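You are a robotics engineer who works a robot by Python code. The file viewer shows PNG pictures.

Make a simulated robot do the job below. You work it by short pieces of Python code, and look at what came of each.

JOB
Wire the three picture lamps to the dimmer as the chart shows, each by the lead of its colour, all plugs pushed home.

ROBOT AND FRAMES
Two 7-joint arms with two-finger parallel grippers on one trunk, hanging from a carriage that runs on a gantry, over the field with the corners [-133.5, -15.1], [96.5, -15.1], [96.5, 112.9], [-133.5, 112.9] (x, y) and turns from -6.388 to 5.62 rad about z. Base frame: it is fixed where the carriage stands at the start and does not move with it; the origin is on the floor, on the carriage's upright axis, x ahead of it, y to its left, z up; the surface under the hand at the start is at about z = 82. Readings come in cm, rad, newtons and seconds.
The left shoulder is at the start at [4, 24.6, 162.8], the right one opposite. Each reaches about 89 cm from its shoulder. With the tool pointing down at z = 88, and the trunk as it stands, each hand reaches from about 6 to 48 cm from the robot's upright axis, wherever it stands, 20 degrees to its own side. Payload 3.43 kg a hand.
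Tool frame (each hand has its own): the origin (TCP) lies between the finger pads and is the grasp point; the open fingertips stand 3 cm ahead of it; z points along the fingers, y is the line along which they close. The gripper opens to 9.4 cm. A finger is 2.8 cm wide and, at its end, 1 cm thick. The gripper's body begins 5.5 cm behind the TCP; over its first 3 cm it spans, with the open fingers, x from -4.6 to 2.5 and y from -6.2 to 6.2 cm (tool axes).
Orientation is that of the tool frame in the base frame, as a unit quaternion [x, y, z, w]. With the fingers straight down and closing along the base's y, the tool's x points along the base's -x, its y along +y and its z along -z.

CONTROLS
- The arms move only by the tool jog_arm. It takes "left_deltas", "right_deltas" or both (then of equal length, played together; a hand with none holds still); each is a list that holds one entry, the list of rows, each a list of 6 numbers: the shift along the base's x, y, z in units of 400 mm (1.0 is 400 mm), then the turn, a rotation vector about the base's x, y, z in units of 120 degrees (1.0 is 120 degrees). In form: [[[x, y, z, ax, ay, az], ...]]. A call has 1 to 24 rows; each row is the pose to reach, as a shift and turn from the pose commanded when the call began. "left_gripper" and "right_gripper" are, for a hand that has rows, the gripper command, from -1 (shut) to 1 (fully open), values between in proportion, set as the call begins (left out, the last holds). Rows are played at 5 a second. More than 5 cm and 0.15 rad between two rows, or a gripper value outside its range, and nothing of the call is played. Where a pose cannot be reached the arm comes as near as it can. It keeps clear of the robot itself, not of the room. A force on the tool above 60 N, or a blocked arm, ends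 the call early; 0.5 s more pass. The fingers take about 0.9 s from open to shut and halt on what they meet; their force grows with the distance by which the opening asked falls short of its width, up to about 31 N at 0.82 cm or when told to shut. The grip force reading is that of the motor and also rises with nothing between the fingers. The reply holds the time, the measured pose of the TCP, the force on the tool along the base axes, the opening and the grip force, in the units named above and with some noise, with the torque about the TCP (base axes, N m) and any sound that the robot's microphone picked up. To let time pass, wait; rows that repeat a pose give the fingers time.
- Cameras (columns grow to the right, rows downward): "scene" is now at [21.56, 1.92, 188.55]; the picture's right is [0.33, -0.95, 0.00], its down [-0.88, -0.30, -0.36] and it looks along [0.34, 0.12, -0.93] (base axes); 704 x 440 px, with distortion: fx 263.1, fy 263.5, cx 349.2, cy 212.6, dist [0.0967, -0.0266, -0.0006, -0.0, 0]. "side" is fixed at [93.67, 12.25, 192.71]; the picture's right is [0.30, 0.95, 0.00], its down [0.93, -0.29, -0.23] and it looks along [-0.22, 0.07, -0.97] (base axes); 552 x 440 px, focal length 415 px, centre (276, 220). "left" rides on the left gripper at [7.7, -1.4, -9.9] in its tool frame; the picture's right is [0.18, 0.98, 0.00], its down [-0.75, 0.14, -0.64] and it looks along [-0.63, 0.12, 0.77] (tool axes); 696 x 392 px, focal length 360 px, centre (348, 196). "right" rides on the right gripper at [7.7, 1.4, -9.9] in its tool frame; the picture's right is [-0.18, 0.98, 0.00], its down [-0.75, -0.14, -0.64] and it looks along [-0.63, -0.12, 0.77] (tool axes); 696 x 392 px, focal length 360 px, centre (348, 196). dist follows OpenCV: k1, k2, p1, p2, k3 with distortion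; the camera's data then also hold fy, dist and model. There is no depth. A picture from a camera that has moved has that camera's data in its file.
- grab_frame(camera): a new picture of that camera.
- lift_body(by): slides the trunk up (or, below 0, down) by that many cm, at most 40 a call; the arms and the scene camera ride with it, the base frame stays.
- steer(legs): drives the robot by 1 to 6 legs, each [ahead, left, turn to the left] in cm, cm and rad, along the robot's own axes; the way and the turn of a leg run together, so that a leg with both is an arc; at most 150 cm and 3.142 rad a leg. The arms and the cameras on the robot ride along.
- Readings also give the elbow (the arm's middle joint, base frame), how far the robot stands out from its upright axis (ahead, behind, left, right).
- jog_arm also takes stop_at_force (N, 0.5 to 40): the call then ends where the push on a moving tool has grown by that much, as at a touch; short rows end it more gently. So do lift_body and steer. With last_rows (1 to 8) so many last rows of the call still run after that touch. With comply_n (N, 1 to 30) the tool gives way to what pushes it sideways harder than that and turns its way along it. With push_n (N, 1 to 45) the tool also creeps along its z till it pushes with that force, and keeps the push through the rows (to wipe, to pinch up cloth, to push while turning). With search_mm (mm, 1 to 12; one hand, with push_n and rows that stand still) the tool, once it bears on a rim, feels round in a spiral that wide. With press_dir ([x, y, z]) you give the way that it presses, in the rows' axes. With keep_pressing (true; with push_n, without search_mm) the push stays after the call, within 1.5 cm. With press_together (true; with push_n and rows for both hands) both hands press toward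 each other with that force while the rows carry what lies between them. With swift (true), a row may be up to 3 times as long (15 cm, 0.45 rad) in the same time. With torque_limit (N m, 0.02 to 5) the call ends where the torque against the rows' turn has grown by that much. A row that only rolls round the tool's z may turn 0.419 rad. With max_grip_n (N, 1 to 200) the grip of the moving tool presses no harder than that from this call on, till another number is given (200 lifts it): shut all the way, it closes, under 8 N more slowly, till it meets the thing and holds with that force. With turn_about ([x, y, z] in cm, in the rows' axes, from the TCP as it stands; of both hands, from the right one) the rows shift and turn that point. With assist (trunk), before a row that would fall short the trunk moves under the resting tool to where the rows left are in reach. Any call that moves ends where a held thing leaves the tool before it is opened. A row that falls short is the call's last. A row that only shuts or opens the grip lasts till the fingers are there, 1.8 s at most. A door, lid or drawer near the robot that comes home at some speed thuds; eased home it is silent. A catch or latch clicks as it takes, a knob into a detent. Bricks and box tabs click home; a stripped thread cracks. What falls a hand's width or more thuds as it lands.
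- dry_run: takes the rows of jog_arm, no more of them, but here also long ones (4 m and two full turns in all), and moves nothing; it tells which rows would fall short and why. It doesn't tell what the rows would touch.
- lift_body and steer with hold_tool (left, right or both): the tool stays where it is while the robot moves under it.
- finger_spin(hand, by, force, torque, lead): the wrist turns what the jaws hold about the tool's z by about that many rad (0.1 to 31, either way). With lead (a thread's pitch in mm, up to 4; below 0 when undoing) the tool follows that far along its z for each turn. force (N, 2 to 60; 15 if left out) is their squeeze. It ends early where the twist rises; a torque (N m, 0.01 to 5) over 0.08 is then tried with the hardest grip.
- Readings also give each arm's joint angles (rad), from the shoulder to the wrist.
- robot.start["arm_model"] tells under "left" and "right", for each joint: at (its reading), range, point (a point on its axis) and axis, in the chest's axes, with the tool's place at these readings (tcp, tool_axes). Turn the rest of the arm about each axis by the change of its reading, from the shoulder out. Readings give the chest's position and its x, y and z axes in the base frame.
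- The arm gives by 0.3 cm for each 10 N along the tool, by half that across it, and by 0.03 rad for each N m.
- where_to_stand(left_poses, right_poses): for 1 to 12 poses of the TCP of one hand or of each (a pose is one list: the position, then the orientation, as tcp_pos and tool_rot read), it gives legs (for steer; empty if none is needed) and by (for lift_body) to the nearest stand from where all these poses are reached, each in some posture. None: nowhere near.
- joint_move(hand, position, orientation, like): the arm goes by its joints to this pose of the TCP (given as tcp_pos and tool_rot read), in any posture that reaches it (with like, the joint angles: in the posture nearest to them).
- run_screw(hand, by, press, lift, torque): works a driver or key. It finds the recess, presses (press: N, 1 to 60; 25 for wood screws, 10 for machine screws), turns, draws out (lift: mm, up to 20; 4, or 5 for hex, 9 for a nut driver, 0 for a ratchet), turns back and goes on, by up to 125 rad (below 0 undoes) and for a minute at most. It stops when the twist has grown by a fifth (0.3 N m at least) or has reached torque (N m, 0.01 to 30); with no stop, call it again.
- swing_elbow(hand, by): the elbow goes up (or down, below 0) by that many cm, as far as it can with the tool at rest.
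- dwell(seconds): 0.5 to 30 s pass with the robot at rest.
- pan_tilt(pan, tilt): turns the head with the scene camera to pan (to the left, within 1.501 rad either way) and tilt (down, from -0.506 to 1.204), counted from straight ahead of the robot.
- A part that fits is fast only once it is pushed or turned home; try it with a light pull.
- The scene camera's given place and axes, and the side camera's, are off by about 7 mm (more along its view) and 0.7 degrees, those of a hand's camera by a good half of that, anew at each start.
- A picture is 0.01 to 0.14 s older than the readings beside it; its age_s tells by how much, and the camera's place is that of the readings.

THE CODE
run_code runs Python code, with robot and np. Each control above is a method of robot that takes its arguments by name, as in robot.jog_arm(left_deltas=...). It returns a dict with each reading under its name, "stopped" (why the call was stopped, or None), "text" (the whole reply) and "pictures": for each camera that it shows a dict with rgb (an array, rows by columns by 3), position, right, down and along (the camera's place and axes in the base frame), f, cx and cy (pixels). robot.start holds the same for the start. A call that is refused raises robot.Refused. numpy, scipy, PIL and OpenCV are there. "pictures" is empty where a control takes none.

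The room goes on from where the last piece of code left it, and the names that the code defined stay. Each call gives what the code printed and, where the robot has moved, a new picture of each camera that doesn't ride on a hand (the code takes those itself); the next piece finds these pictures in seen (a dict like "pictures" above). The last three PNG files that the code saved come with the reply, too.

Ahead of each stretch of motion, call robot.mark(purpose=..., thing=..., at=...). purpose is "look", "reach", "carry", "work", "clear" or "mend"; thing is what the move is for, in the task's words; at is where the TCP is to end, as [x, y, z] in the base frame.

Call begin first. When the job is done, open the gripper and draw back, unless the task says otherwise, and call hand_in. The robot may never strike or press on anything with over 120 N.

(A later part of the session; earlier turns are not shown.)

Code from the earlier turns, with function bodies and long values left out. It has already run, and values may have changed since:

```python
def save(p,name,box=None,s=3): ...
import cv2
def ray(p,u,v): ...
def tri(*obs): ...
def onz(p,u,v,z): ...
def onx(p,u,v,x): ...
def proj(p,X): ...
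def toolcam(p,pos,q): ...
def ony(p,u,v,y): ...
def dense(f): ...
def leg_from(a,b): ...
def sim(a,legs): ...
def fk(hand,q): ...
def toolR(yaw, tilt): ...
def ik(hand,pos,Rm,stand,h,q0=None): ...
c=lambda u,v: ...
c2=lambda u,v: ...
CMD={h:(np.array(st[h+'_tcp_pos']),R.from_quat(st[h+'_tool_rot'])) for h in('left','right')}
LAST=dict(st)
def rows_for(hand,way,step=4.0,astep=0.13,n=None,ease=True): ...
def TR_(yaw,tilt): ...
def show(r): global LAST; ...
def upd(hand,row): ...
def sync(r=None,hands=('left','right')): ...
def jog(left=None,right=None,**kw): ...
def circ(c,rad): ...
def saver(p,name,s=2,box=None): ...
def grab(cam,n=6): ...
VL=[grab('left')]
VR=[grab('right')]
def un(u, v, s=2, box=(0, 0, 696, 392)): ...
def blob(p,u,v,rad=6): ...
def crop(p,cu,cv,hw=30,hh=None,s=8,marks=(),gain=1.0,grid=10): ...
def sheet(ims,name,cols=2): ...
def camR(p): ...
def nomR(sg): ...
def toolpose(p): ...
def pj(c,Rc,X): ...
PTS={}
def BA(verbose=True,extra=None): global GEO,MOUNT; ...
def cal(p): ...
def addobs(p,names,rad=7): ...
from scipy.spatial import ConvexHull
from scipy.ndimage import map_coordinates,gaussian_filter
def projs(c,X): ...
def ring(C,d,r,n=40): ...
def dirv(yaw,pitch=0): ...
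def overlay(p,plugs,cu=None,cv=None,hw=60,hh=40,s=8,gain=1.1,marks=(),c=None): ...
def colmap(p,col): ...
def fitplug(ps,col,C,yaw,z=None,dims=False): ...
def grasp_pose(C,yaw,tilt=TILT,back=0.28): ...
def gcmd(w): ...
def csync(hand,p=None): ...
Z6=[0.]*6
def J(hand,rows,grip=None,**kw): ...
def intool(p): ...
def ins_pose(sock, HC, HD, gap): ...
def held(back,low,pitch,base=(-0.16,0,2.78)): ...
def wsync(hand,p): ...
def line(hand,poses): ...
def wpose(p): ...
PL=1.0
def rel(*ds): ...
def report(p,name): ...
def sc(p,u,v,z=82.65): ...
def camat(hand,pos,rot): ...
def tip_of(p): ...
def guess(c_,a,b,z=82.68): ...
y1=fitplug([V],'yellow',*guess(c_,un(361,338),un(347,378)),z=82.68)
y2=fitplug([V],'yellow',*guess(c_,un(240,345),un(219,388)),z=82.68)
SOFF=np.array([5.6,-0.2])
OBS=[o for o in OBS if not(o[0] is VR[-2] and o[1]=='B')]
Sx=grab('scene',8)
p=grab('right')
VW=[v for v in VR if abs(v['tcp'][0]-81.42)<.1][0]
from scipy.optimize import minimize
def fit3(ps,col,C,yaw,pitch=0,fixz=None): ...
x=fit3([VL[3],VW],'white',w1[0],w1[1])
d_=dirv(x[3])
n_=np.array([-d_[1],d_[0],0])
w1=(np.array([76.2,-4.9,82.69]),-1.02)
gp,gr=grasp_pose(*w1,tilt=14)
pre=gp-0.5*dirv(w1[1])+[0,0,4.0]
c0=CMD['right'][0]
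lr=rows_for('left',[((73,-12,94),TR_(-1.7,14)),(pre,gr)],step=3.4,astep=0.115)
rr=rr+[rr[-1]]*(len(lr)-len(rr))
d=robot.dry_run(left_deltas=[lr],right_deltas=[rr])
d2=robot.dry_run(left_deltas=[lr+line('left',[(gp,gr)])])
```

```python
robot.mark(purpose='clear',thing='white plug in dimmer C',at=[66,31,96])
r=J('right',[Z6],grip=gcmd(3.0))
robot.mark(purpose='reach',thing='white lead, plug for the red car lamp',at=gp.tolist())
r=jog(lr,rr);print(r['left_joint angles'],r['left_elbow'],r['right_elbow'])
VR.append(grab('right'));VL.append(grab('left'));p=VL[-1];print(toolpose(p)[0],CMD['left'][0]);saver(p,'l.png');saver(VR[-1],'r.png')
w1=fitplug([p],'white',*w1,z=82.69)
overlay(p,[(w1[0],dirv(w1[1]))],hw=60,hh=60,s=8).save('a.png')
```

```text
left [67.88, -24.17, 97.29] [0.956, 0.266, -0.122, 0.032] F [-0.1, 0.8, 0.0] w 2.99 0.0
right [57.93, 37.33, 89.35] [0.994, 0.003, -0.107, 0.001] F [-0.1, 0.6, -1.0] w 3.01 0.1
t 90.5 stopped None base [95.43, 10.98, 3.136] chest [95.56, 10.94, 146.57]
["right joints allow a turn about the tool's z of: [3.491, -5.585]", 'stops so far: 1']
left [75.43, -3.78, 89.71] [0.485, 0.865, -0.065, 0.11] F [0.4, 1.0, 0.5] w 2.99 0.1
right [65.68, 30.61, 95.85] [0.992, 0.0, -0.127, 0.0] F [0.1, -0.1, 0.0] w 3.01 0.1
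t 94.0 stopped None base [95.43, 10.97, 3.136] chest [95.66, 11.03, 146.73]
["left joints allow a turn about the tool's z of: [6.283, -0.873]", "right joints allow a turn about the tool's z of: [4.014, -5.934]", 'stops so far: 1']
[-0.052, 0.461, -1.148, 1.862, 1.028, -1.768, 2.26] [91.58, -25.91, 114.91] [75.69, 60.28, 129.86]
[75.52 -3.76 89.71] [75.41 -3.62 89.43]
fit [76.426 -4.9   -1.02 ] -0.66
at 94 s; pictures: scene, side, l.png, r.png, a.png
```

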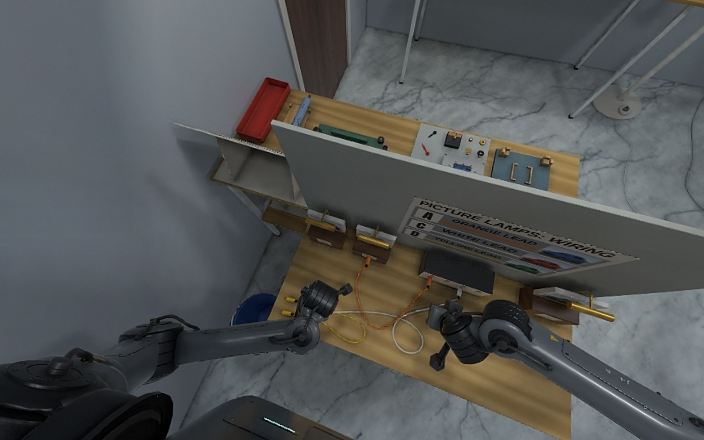

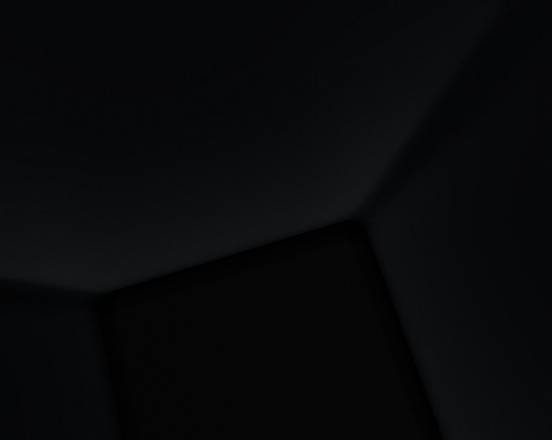

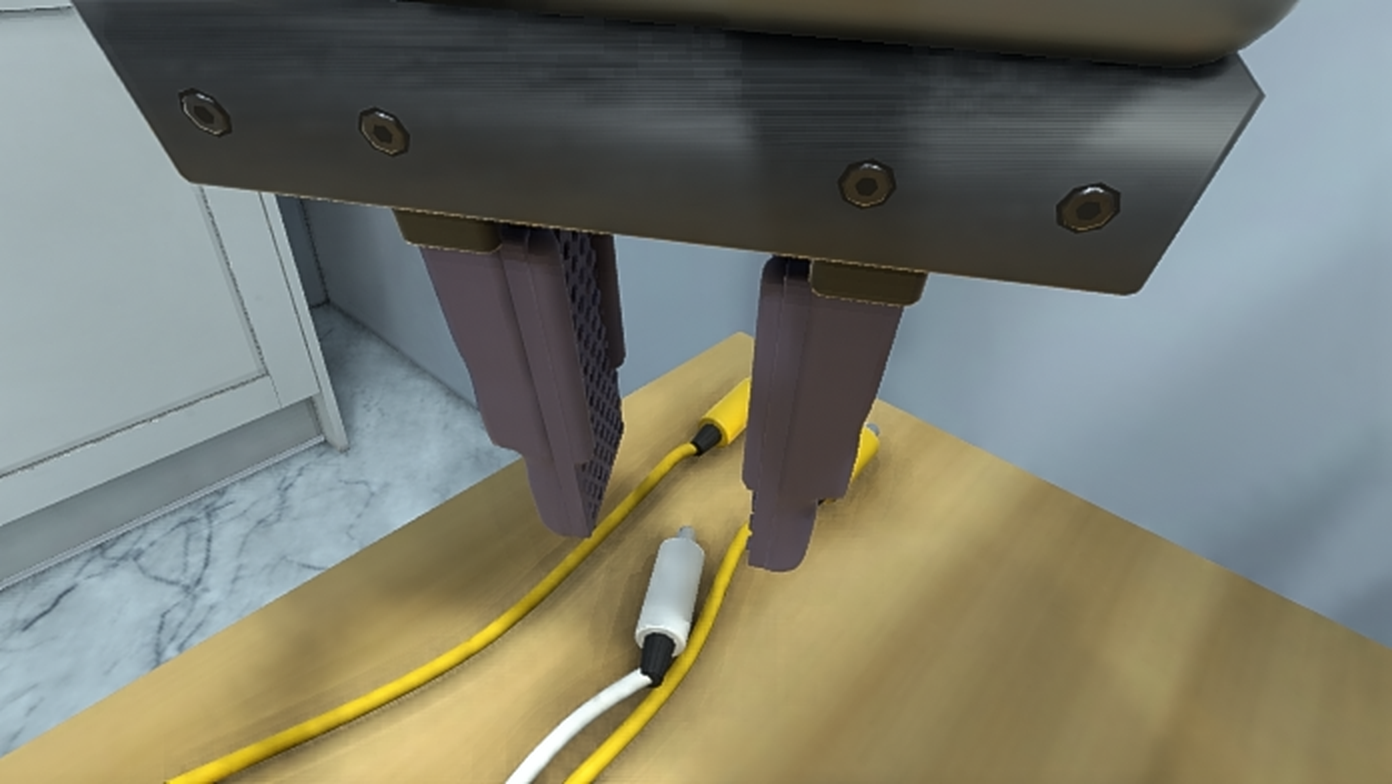

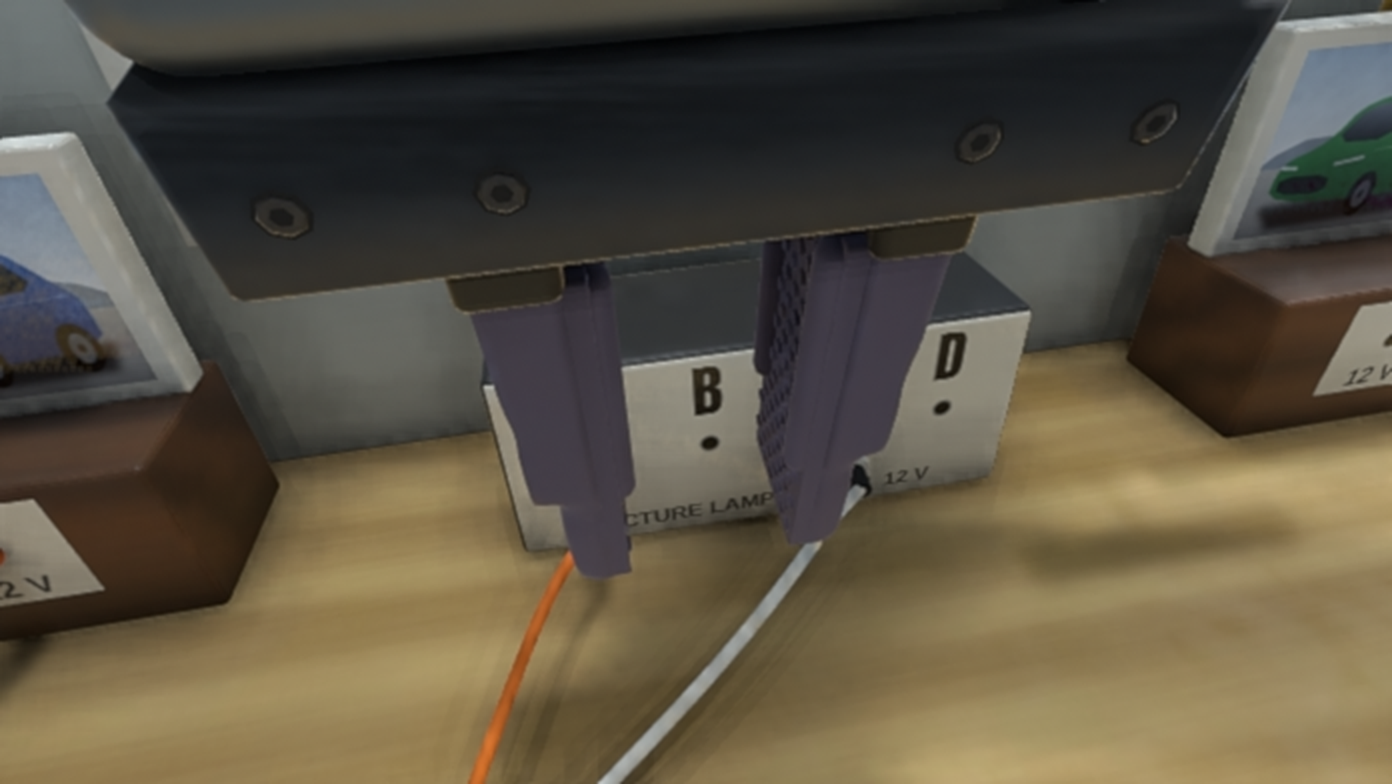

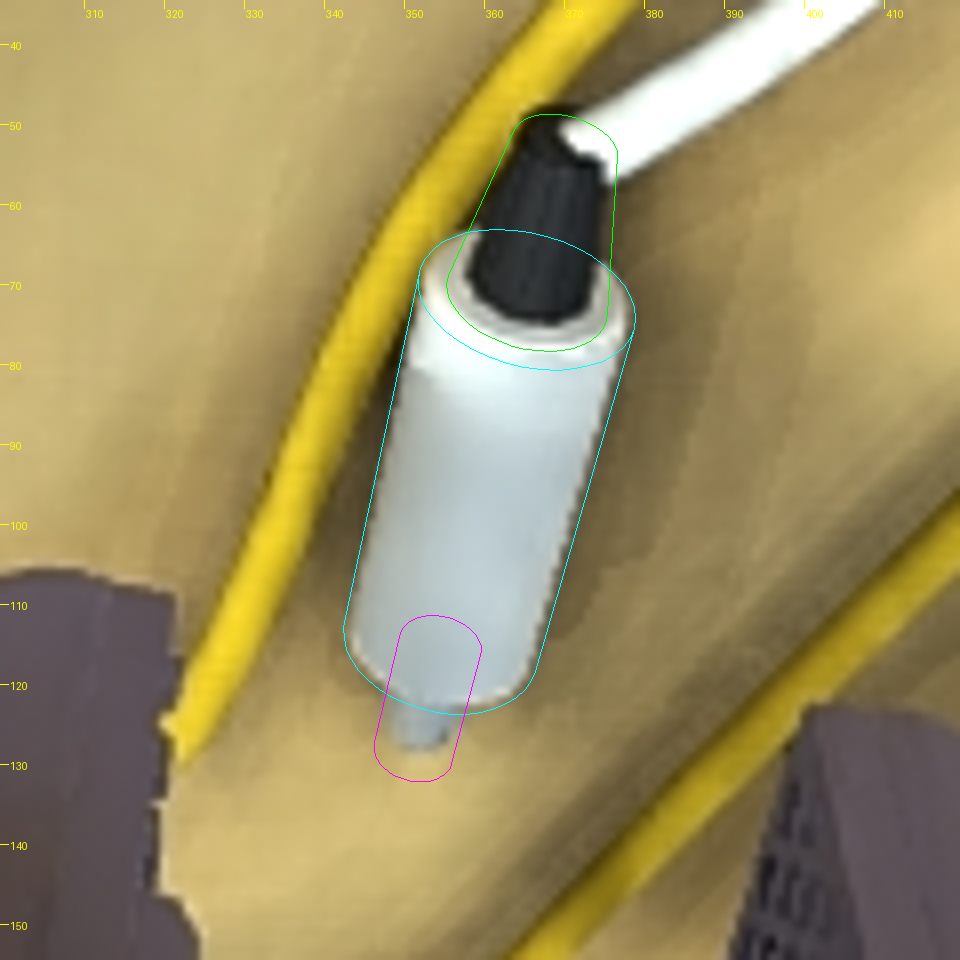

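```python
CMD['left']=(CMD['left'][0]+[0.04,-0.15,0.23],CMD['left'][1])
w1=(np.array([76.33,-4.88,82.69]),-1.02)
gp,gr=grasp_pose(*w1,tilt=14,back=0.22);gp=gp+[0,0,0.11];print(gp)
r=J('left',rows_for('left',[(gp+[-0.05,0.1,1.6],gr),(gp,gr)],n=6),stop_at_force=5)
p=grab('left');print(toolpose(p)[0])
zz=(toolpose(p)[0][2]+r['left_tcp_pos'][2])/2
if not r['stopped'] and abs(zz-gp[2])<0.1:
    r=J('left',[Z6],grip=-1)
    p=grab('left');t0,Rt=toolpose(p);print(t0,gp);G=p
    t0=(t0+np.array(r['left_tcp_pos'])+gp)/3
    HB=Rt.T@(w1[0]-t0);print(HB,Rt.T@dirv(w1[1]));HB[1]=0
HC,HD=held(0,0,1,HB)
overlay(p,[(HC,HD)],hw=60,hh=60,s=8,gain=1.3,c=intool(p)).save('a.png')
```

```text
[75.84 -4.07 85.54]
left [75.9, -4.2, 85.51] [0.486, 0.864, -0.066, 0.11] F [-0.6, -0.6, 0.1] w 2.99 0.0
right [65.68, 30.64, 95.85] [0.992, 0.0, -0.127, 0.0] F [-0.3, 0.4, -0.3] w 3.01 0.1
t 96.1 stopped None base [95.43, 10.98, 3.136] chest [95.67, 11.04, 146.73]
["left joints allow a turn about the tool's z of: [6.283, -1.222]", 'stops so far: 1']
[75.86 -4.03 85.61]
left [75.85, -4.25, 85.53] [0.486, 0.864, -0.066, 0.11] F [-0.5, 0.2, 0.1] w 1.05 30.8
right [65.68, 30.63, 95.85] [0.992, 0.0, -0.127, 0.0] F [0.8, 0.4, -0.3] w 3.01 0.0
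t 97.1 stopped None base [95.43, 10.97, 3.136] chest [95.66, 11.03, 146.73]
["left joints allow a turn about the tool's z of: [6.283, -1.222]", 'stops so far: 1']
[75.81 -4.08 85.63] [75.84 -4.07 85.54]
[-0.14  0.06  3.01] [-0.97  0.    0.25]
at 97 s; pictures: scene, side, a.png
```

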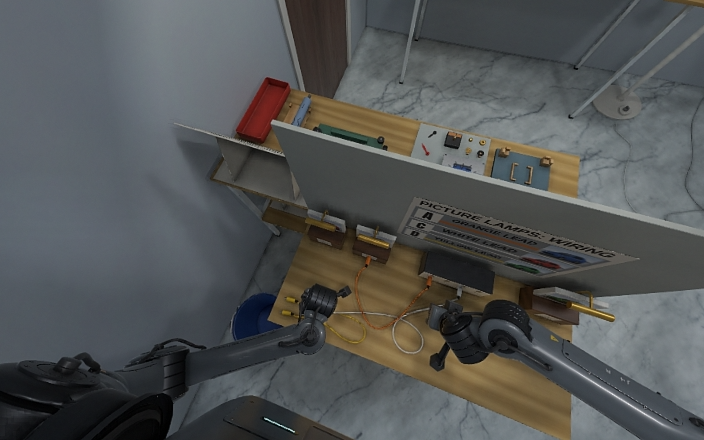

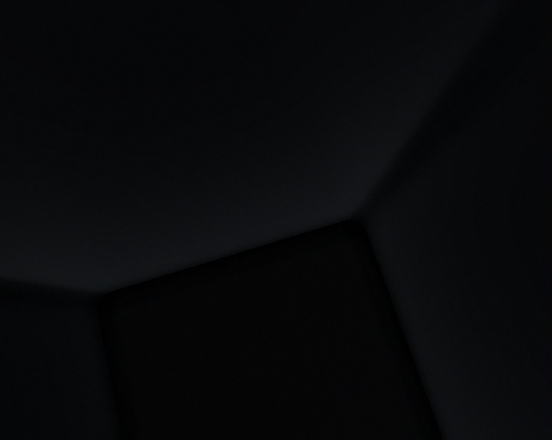

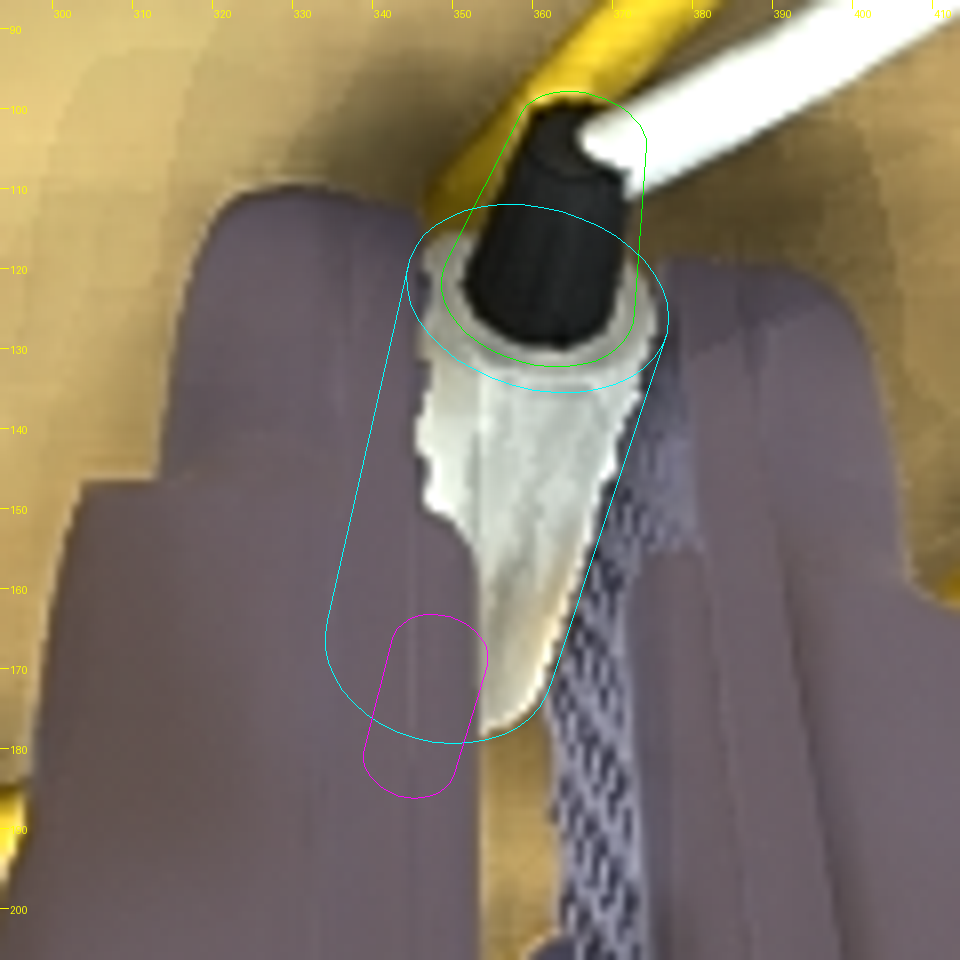

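```python
ip,ir=ins_pose(PTS['red'],HC,HD,0.9);print(ip)
robot.mark(purpose='carry',thing='white lead, plug to the red car lamp',at=ip.tolist())
r=J('left',rows_for('left',[(gp+[-0.5,0,3.5],gr)],n=4))
p=grab('left');saver(p,'l.png');overlay(p,[(HC,HD)],hw=60,hh=60,s=8,gain=1.3,c=intool(p)).save('a.png')
```

```text
[59.36 -8.15 89.39]
left [75.12, -4.25, 89.11] [0.486, 0.864, -0.066, 0.11] F [-0.5, -0.1, 0.0] w 1.05 31.4
right [65.68, 30.63, 95.85] [0.992, 0.0, -0.127, 0.0] F [-0.5, -0.6, 0.1] w 3.01 0.0
t 98.4 stopped None base [95.43, 10.98, 3.136] chest [95.66, 11.03, 146.73]
["left joints allow a turn about the tool's z of: [6.283, -0.873]", 'stops so far: 1']
at 98 s; pictures: scene, side, l.png, a.png
```

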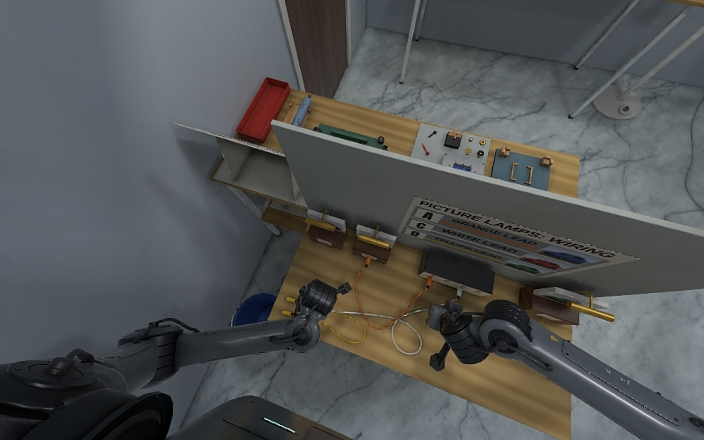

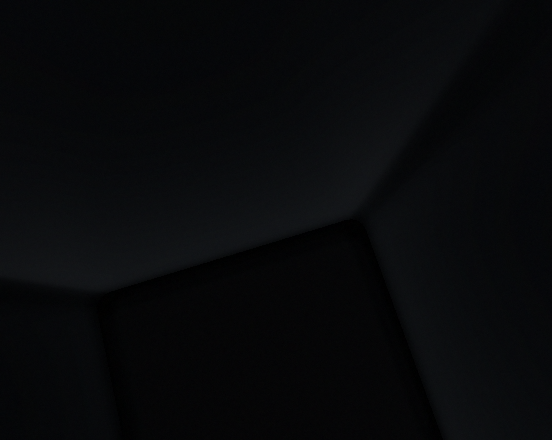

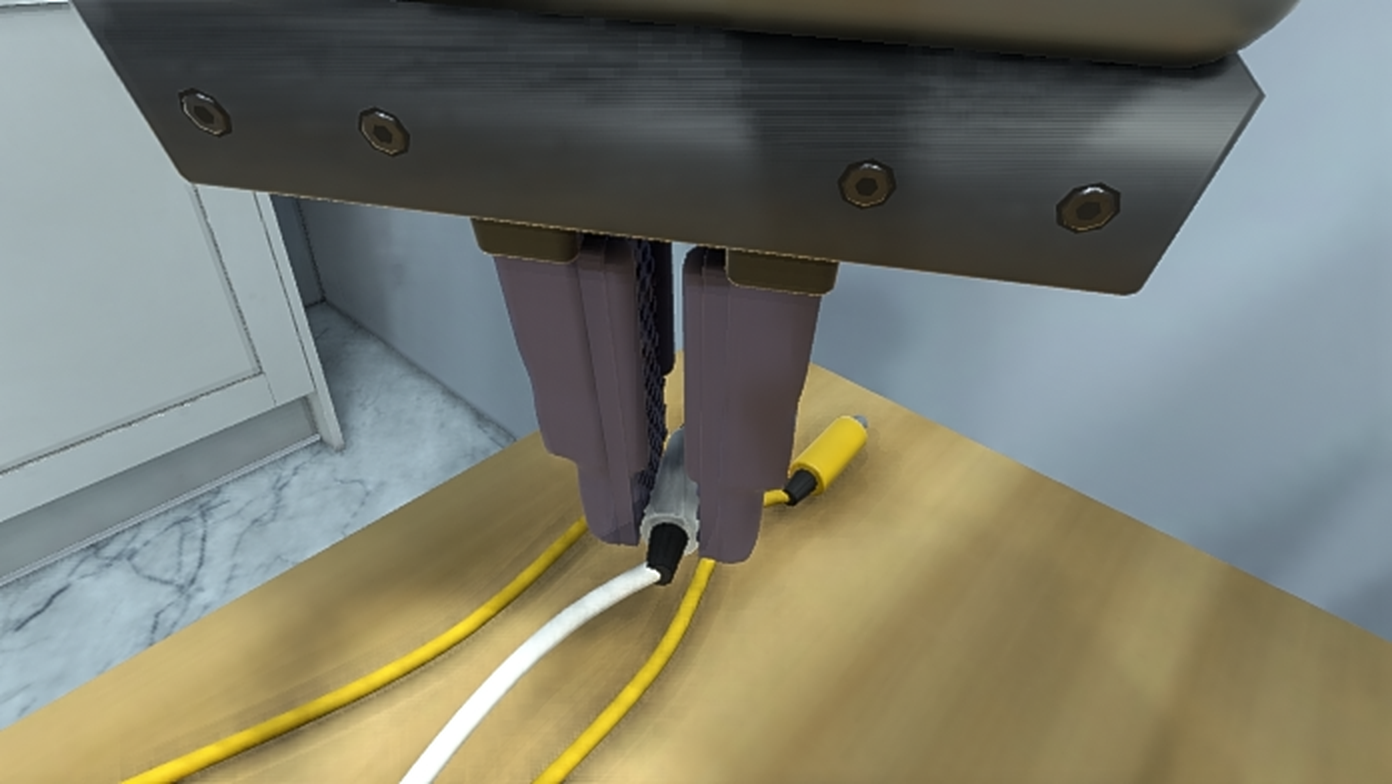

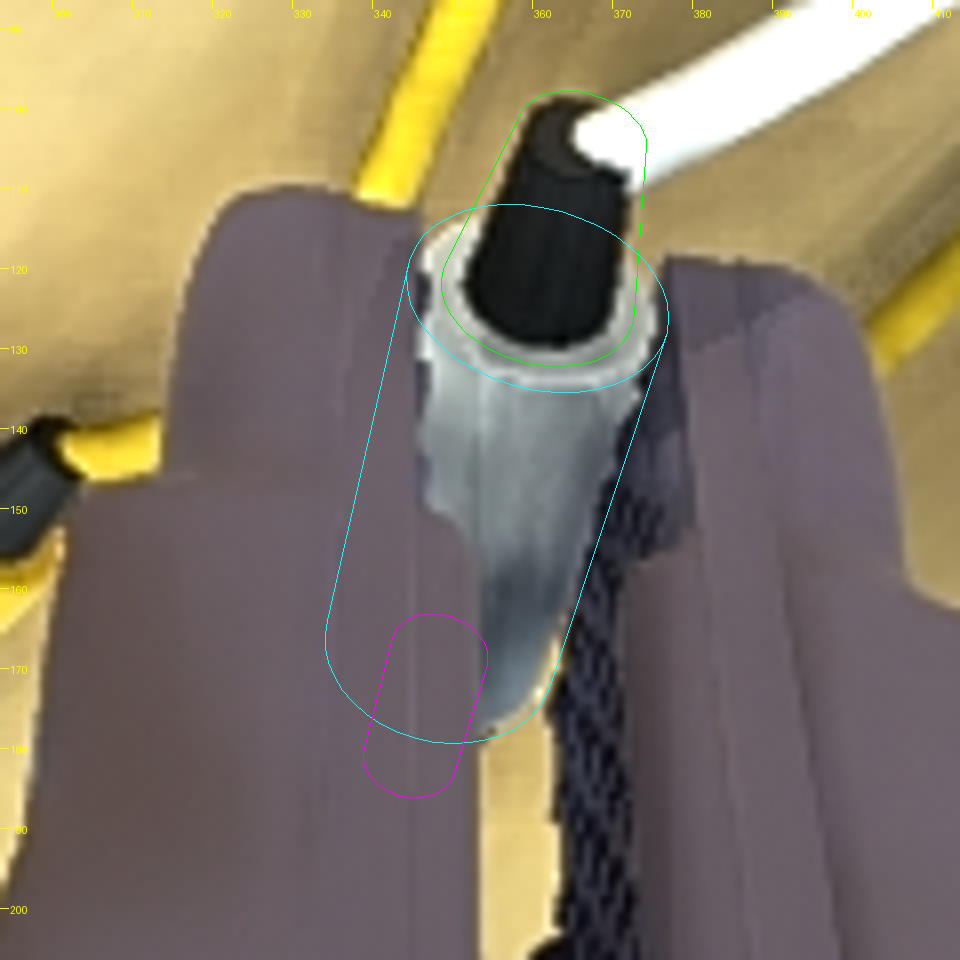

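```python
HC,HD=held(0.02,0.03,1,HB)
ip,ir=ins_pose(PTS['red'],HC,HD,0.9)
lr=rows_for('left',[((69,-6,91),TR_(-2.0,14)),((62.5,-8,90),TR_(-2.98,14)),(ip,ir)],step=2.0,astep=0.12);lr+=[lr[-1]]
print(len(lr));d=robot.dry_run(left_deltas=[lr]);print(d['text'])
if 'every row' in d['text']:
    r=J('left',lr)
    VL.append(grab('left'));p=VL[-1];report(p,'red');saver(p,'l.png')
    overlay(p,[(HC,HD)],hw=50,hh=60,s=7,gain=1.4,c=intool(p),marks=[proj(cal(p),PTS['red'])]).save('a.png')
    Sx=grab('scene',8);save(Sx,'s.png',(260,220,540,400),5)
```

```text
20
every row is in reach
left [59.22, -8.24, 89.37] [0.992, 0.0, -0.125, -0.003] F [-0.4, 0.8, -0.1] w 1.05 31.1
right [65.7, 30.62, 95.85] [0.992, 0.0, -0.127, 0.0] F [-0.3, 0.1, 0.1] w 3.01 0.0
t 102.6 stopped None base [95.44, 10.97, 3.136] chest [95.67, 11.03, 146.73]
["left joints allow a turn about the tool's z of: [5.76, -1.92]", 'stops so far: 1']
tcp [59.28 -8.12 89.41] cmd [59.34 -8.15 89.42] tip [56.07 -8.09 86.51] red [55.25 -8.15 86.5 ] dir [-1.    0.    0.01]
at 103 s; pictures: scene, side, l.png, a.png, s.png
```

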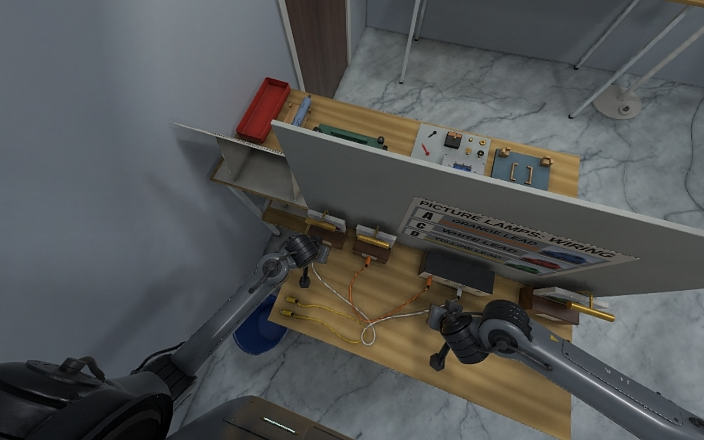

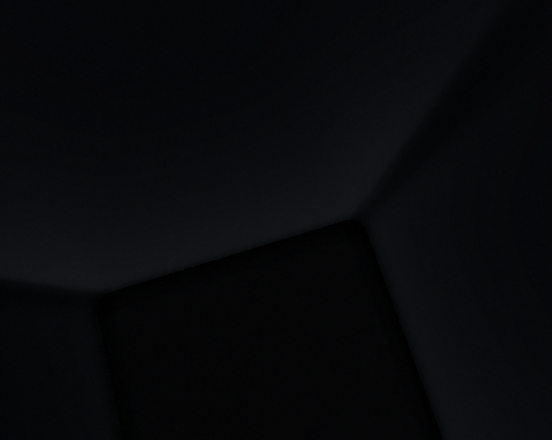

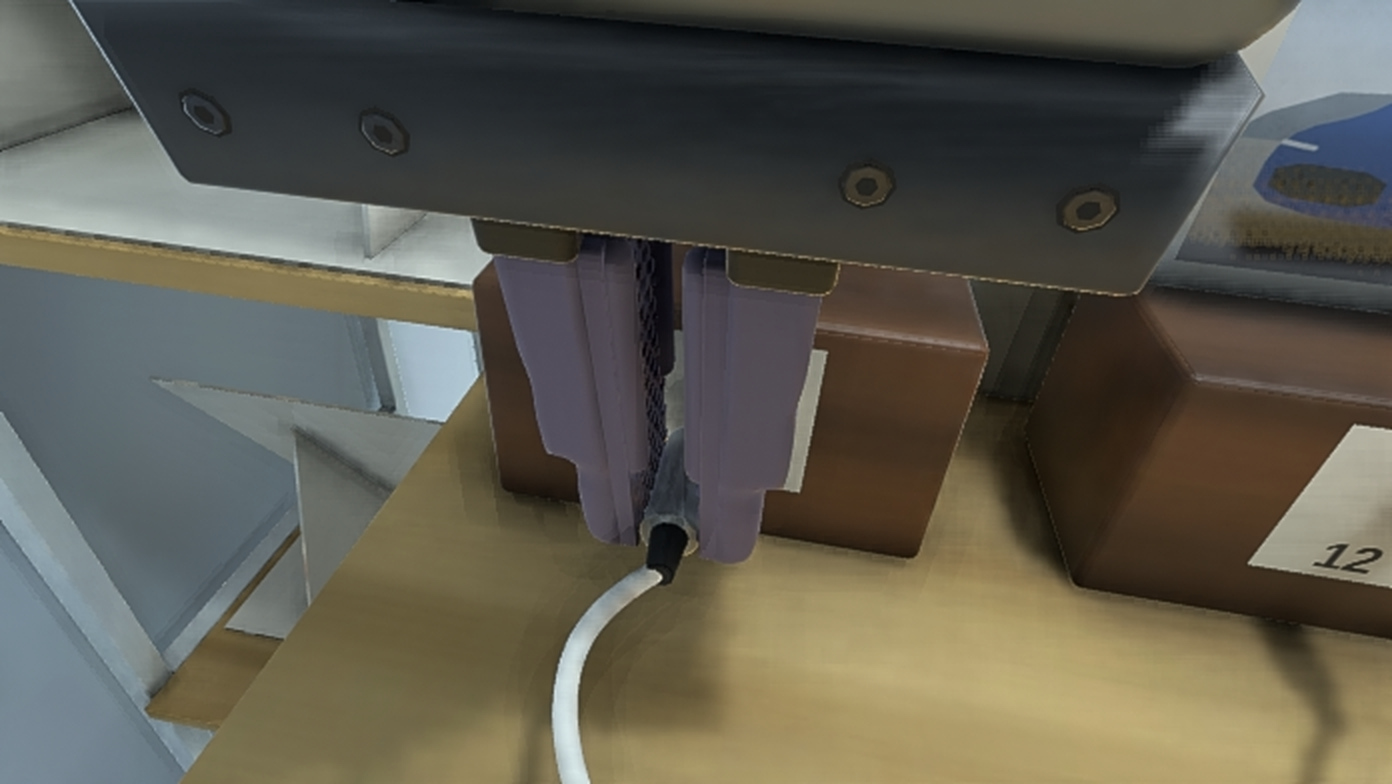

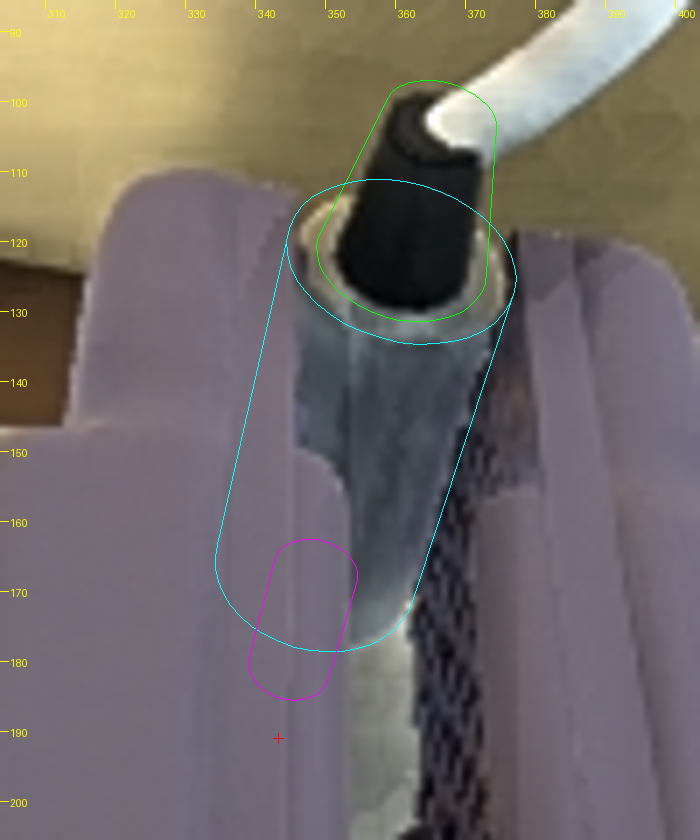

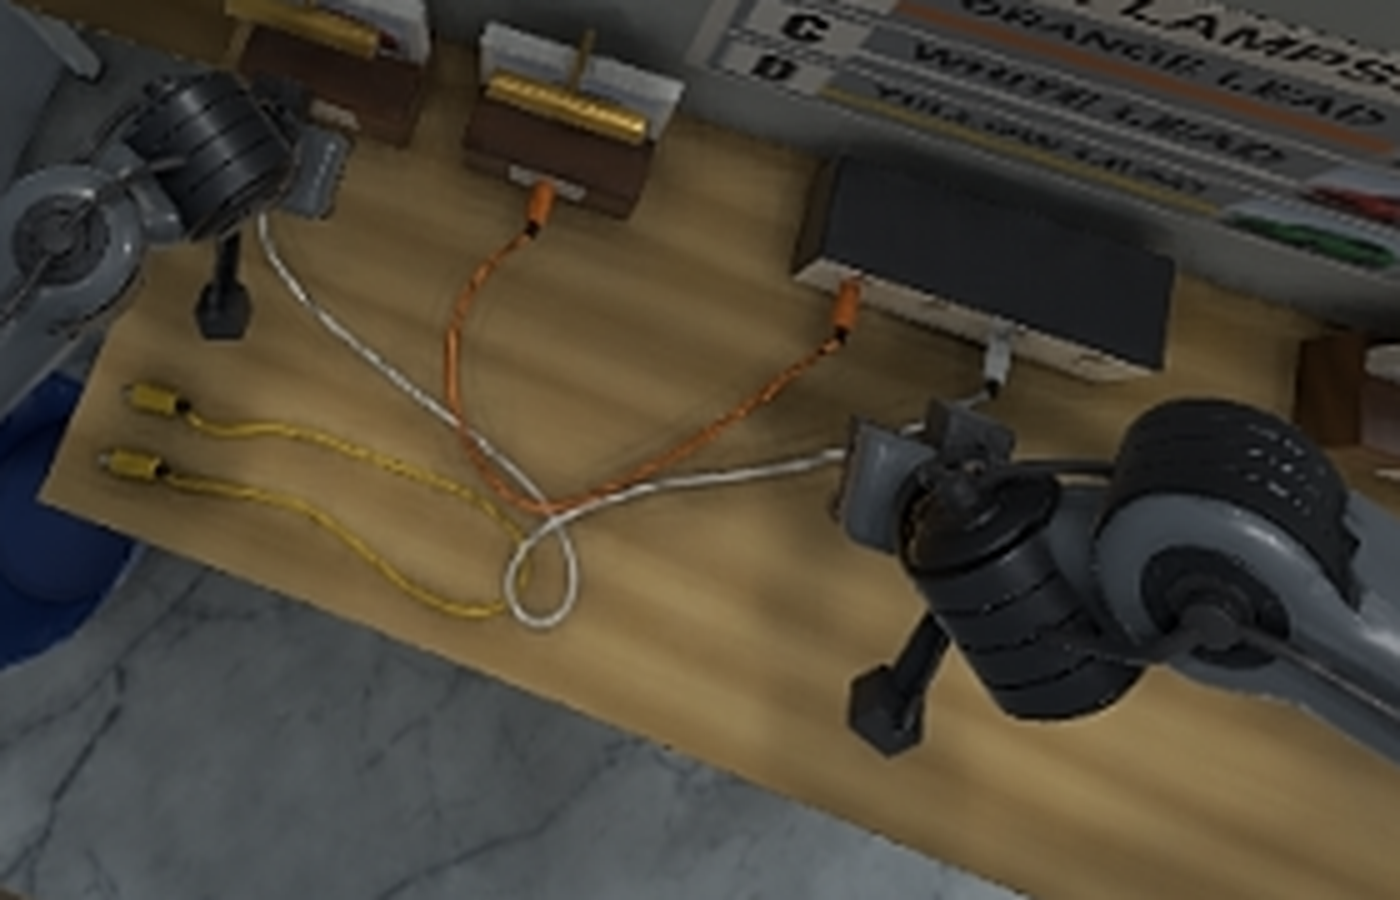

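```python
def corner(p,u,v,w=4):
    g=p['img'].mean(2).astype(np.float32)
    c=cv2.cornerSubPix(g,np.array([[[u,v]]],np.float32),(w,w),(-1,-1),(3,60,1e-3)).ravel();return float(c[0]),float(c[1])
print([(i,v['tcp']) for i,v in enumerate(VL)])
for v,tr,br in((VL[2],(720,389),(715,461)),(VL[4],(192,245),(247,385)),(VL[3],(1044,306),(997,433)),(p,(827,351),(798,491))):
    for n,uv in(('redTR',tr),('redBR',br)):
        o=corner(v,*un(*uv));print(n,un(*uv),np.round(o,2),onx(cal(v),*o,55.25)-PTS['red']);OBS.append((v,n,o))
BA();report(p,'red')
```

```text
[(0, array([ 67.55,  26.13, 116.03])), (1, array([ 70.44,  -4.81, 116.08])), (2, array([ 70.5 ,  -4.72, 100.01])), (3, array([65.56,  0.21, 89.47])), (4, array([59.63,  7.72, 89.12])), (5, array([58.63,  7.71, 89.33])), (6, array([57.43,  7.86, 89.39])), (7, array([75.43, -3.78, 89.71])), (8, array([59.22, -8.24, 89.37]))]
redTR (335.25, 196.75) [335.36 196.85] [0.   2.51 1.93]
redBR (337.75, 160.75) [338.19 161.19] [ 0.    2.5  -2.43]
redTR (599.25, 268.75) [599.69 269.43] [0.   2.55 1.93]
redBR (571.75, 198.75) [571.25 198.37] [ 0.    2.56 -2.52]
redTR (173.25, 238.25) [172.72 238.05] [0.   2.58 1.91]
redBR (196.75, 174.75) [197.41 173.66] [ 0.    2.52 -2.49]
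redTR (281.75, 215.75) [281.56 215.75] [0.  2.7 1.9]
redBR (296.25, 145.75) [295.73 145.12] [ 0.    2.68 -2.5 ]
cost 74.0 mountL [ 0.01 -0.24  0.01] [0.27 0.15 0.17] mountR [ 0.12  0.05 -0.03] [-0.01 -0.4  -0.06] geo [ 1.38  2.98  0.05  2.42 -6.34  3.93  2.16]
rms px finger 0.58 screws 0.44 pts 0.13 max 0.33
red [55.29 -8.08 86.53] [0.05 0.04 0.07]
blue [55.26  7.9  86.55] [0.06 0.04 0.09]
A [55.22 27.98 86.53] [0.08 0.03 0.11]
B [55.14 32.6  86.43] [0.05 0.02 0.07]
C [55.15 37.21 86.44] [0.05 0.03 0.08]
D [55.15 41.82 86.44] [0.05 0.03 0.07]
green [55.18 61.89 86.5 ] [0.08 0.06 0.1 ]
redTR [55.29 -5.54 88.44] [0.05 0.03 0.07]
redBR [55.28 -5.55 84.04] [0.05 0.04 0.07]
tcp [59.28 -8.19 89.42] cmd [59.34 -8.15 89.42] tip [56.06 -8.16 86.52] red [55.29 -8.08 86.53] dir [-1.    0.    0.01]
at 103 s; pictures: none, as the robot has not moved
```

```python
dl=np.array([-0.5,0.11,0.0])
robot.mark(purpose='work',thing='white plug into the red car lamp',at=ins_pose(PTS['red'],HC,HD,-PL)[0].tolist())
r=J('left',rel(dl*[.5,.8,.8],dl),stop_at_force=5)
def addc(p,names):
    for n in names:
        g=proj(cal(p),PTS[n]);o=corner(p,*g,w=5);o=corner(p,*o);OBS.append((p,n,o));print(n,g,np.round(o,2))
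VL.append(grab('left'));p=VL[-1];addc(p,['redTR','redBR']);BA(False);report(p,'red')
e=PTS['red']-tip_of(p)
if np.hypot(e[1],e[2])<0.2:
    r=J('left',[Z6]*2,push_n=15,search_mm=3,press_dir=[-1,0,0])
    VL.append(grab('left'));p=VL[-1];report(p,'red');saver(p,'l.png')
    overlay(p,[(HC,HD)],hw=50,hh=60,s=7,gain=1.4,c=intool(p),marks=[proj(cal(p),PTS['red'])]).save('a.png')
```

```text
left [58.75, -8.15, 89.38] [0.992, -0.001, -0.127, -0.004] F [-0.3, 0.5, -1.2] w 1.05 31.1
right [65.67, 30.65, 95.85] [0.992, 0.0, -0.127, 0.0] F [0.0, -0.2, 0.1] w 3.01 0.0
t 103.3 stopped None base [95.43, 10.97, 3.136] chest [95.66, 11.04, 146.73]
["left joints allow a turn about the tool's z of: [5.76, -1.92]", 'stops so far: 1']
redTR [283.13 211.25] [284.65 210.36]
redBR [297.16 139.29] [298.6  139.11]
tcp [58.77 -8.09 89.38] cmd [58.84 -8.04 89.42] tip [55.55 -8.07 86.49] red [55.29 -8.09 86.52] dir [-1.    0.    0.01]
left [57.37, -7.94, 89.54] [0.996, -0.002, -0.094, -0.006] F [3.8, 0.9, -1.2] w 1.05 31.0
right [65.77, 30.84, 95.86] [0.992, 0.0, -0.127, 0.0] F [1.4, -0.4, 0.4] w 3.01 0.1
t 107.2 stopped stopped in row 2 (left hand): it sank and bears again, or is held from two sides; the commanded pose is now the measured one base [95.42, 10.98, 3.136] chest [95.7, 11.05, 146.73]
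["left joints allow a turn about the tool's z of: [5.76, -2.269]", 'the left tool went since the first touch: [-0.82, -0.03, 0.16]', 'heard: snap', 'stops so far: 1', 'stopped in row 2 (left hand): it sank and bears again, or is held from two sides; the commanded pose is now the measured one']
tcp [57.47 -8.05 89.71] cmd [57.37 -7.94 89.54] tip [54.46 -7.99 86.61] red [55.29 -8.09 86.52] dir [-1.    0.01 -0.06]
at 107 s; pictures: scene, side, l.png, a.png
```

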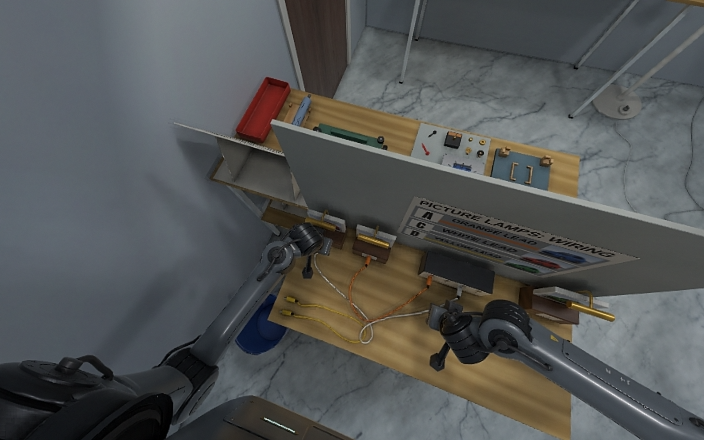

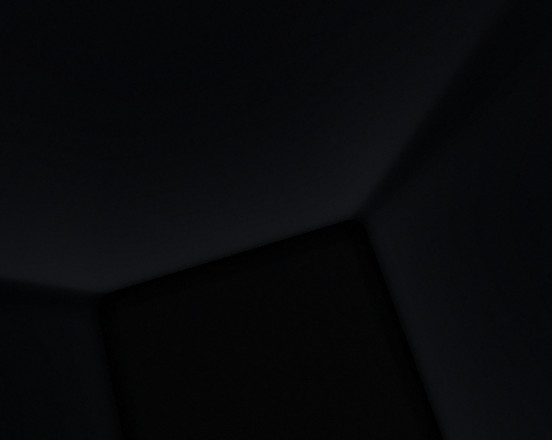

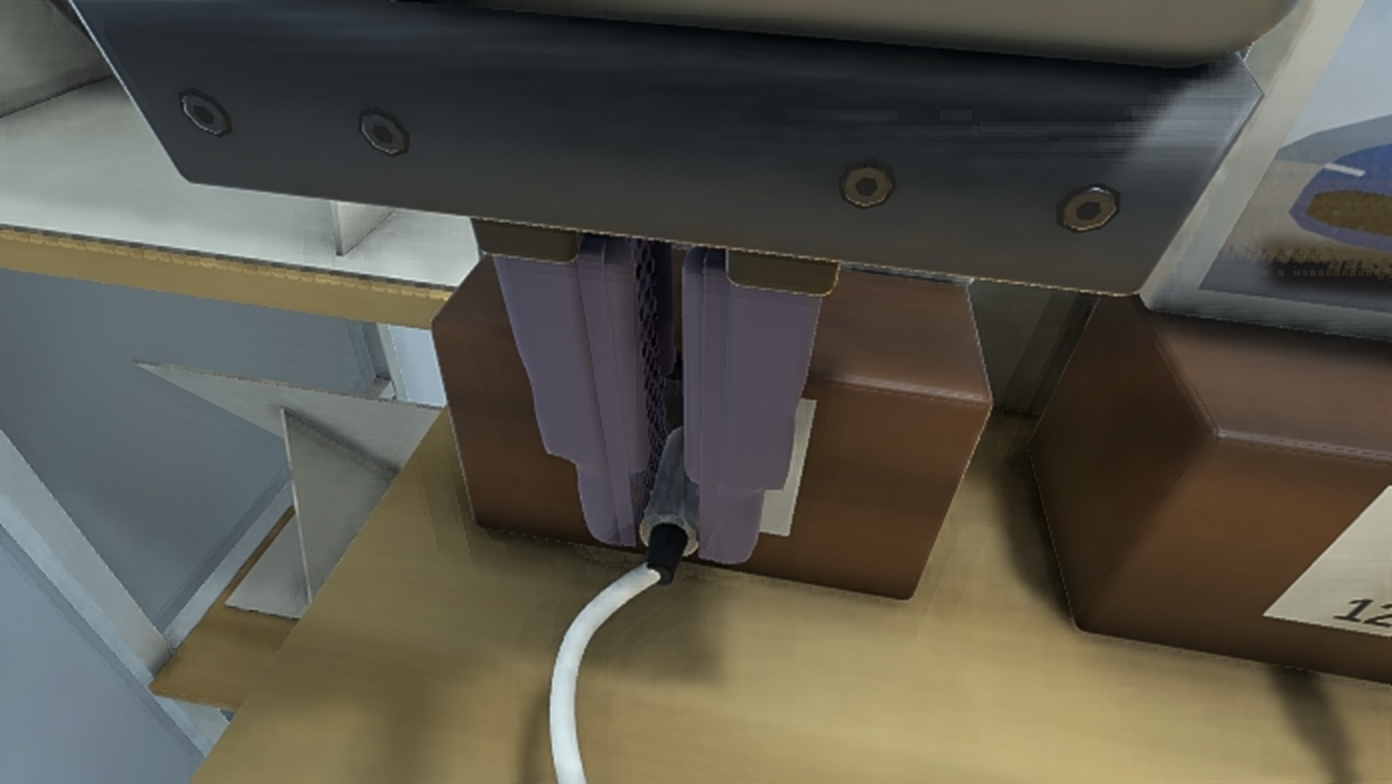

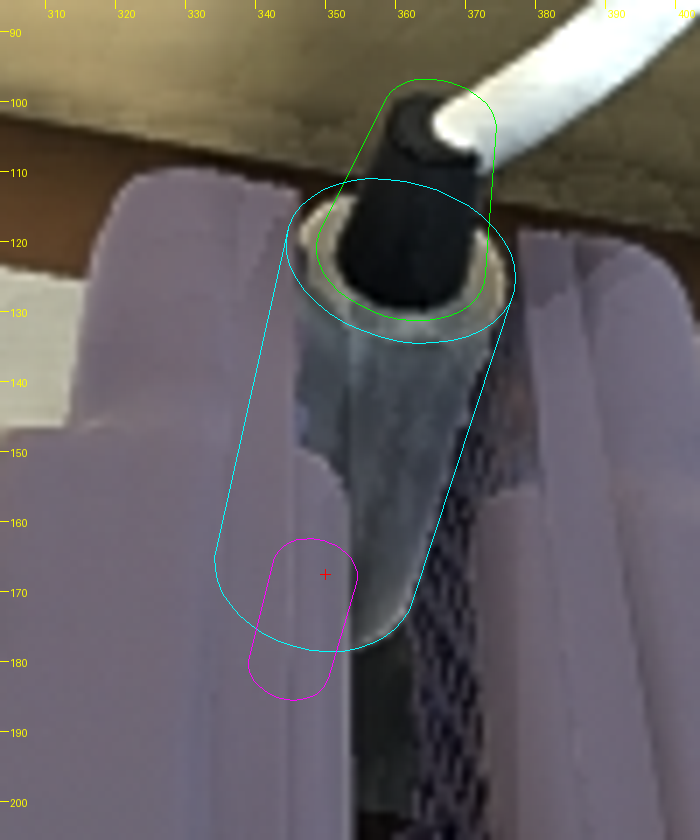

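```python
c_before=corner(p,*un(816,401))
robot.mark(purpose='work',thing='white plug in the red car lamp, light pull',at=(CMD['left'][0]+[0.42,0,0]).tolist())
r=J('left',rel((0.15,0,-.01),(0.3,0,-.03),(0.42,0,-.05),(0.42,0,-.05),(0.42,0,-.05)))
p=grab('left');print(c_before,corner(p,*c_before))
Sx=grab('scene',8);save(Sx,'s.png',(260,220,540,400),5)
sheet([crop(Sx,340,318,65,40,11,[proj(Sx,q[0])+SOFF for q in(y1,y2)],gain=1.5)],'a.png',1)
```

```text
left [57.4, -7.94, 89.53] [0.995, -0.002, -0.097, -0.007] F [-1.9, 1.9, -2.3] w 1.05 31.3
right [65.59, 30.8, 96.05] [0.992, 0.0, -0.127, 0.0] F [0.4, 0.1, 0.1] w 3.01 0.1
t 108.3 stopped None base [95.43, 10.98, 3.136] chest [95.64, 11.05, 146.73]
["left joints allow a turn about the tool's z of: [5.76, -2.269]", 'stops so far: 1']
(287.09979248046875, 191.37918090820312) (286.8710021972656, 191.3726806640625)
at 108 s; pictures: scene, side, s.png, a.png
```

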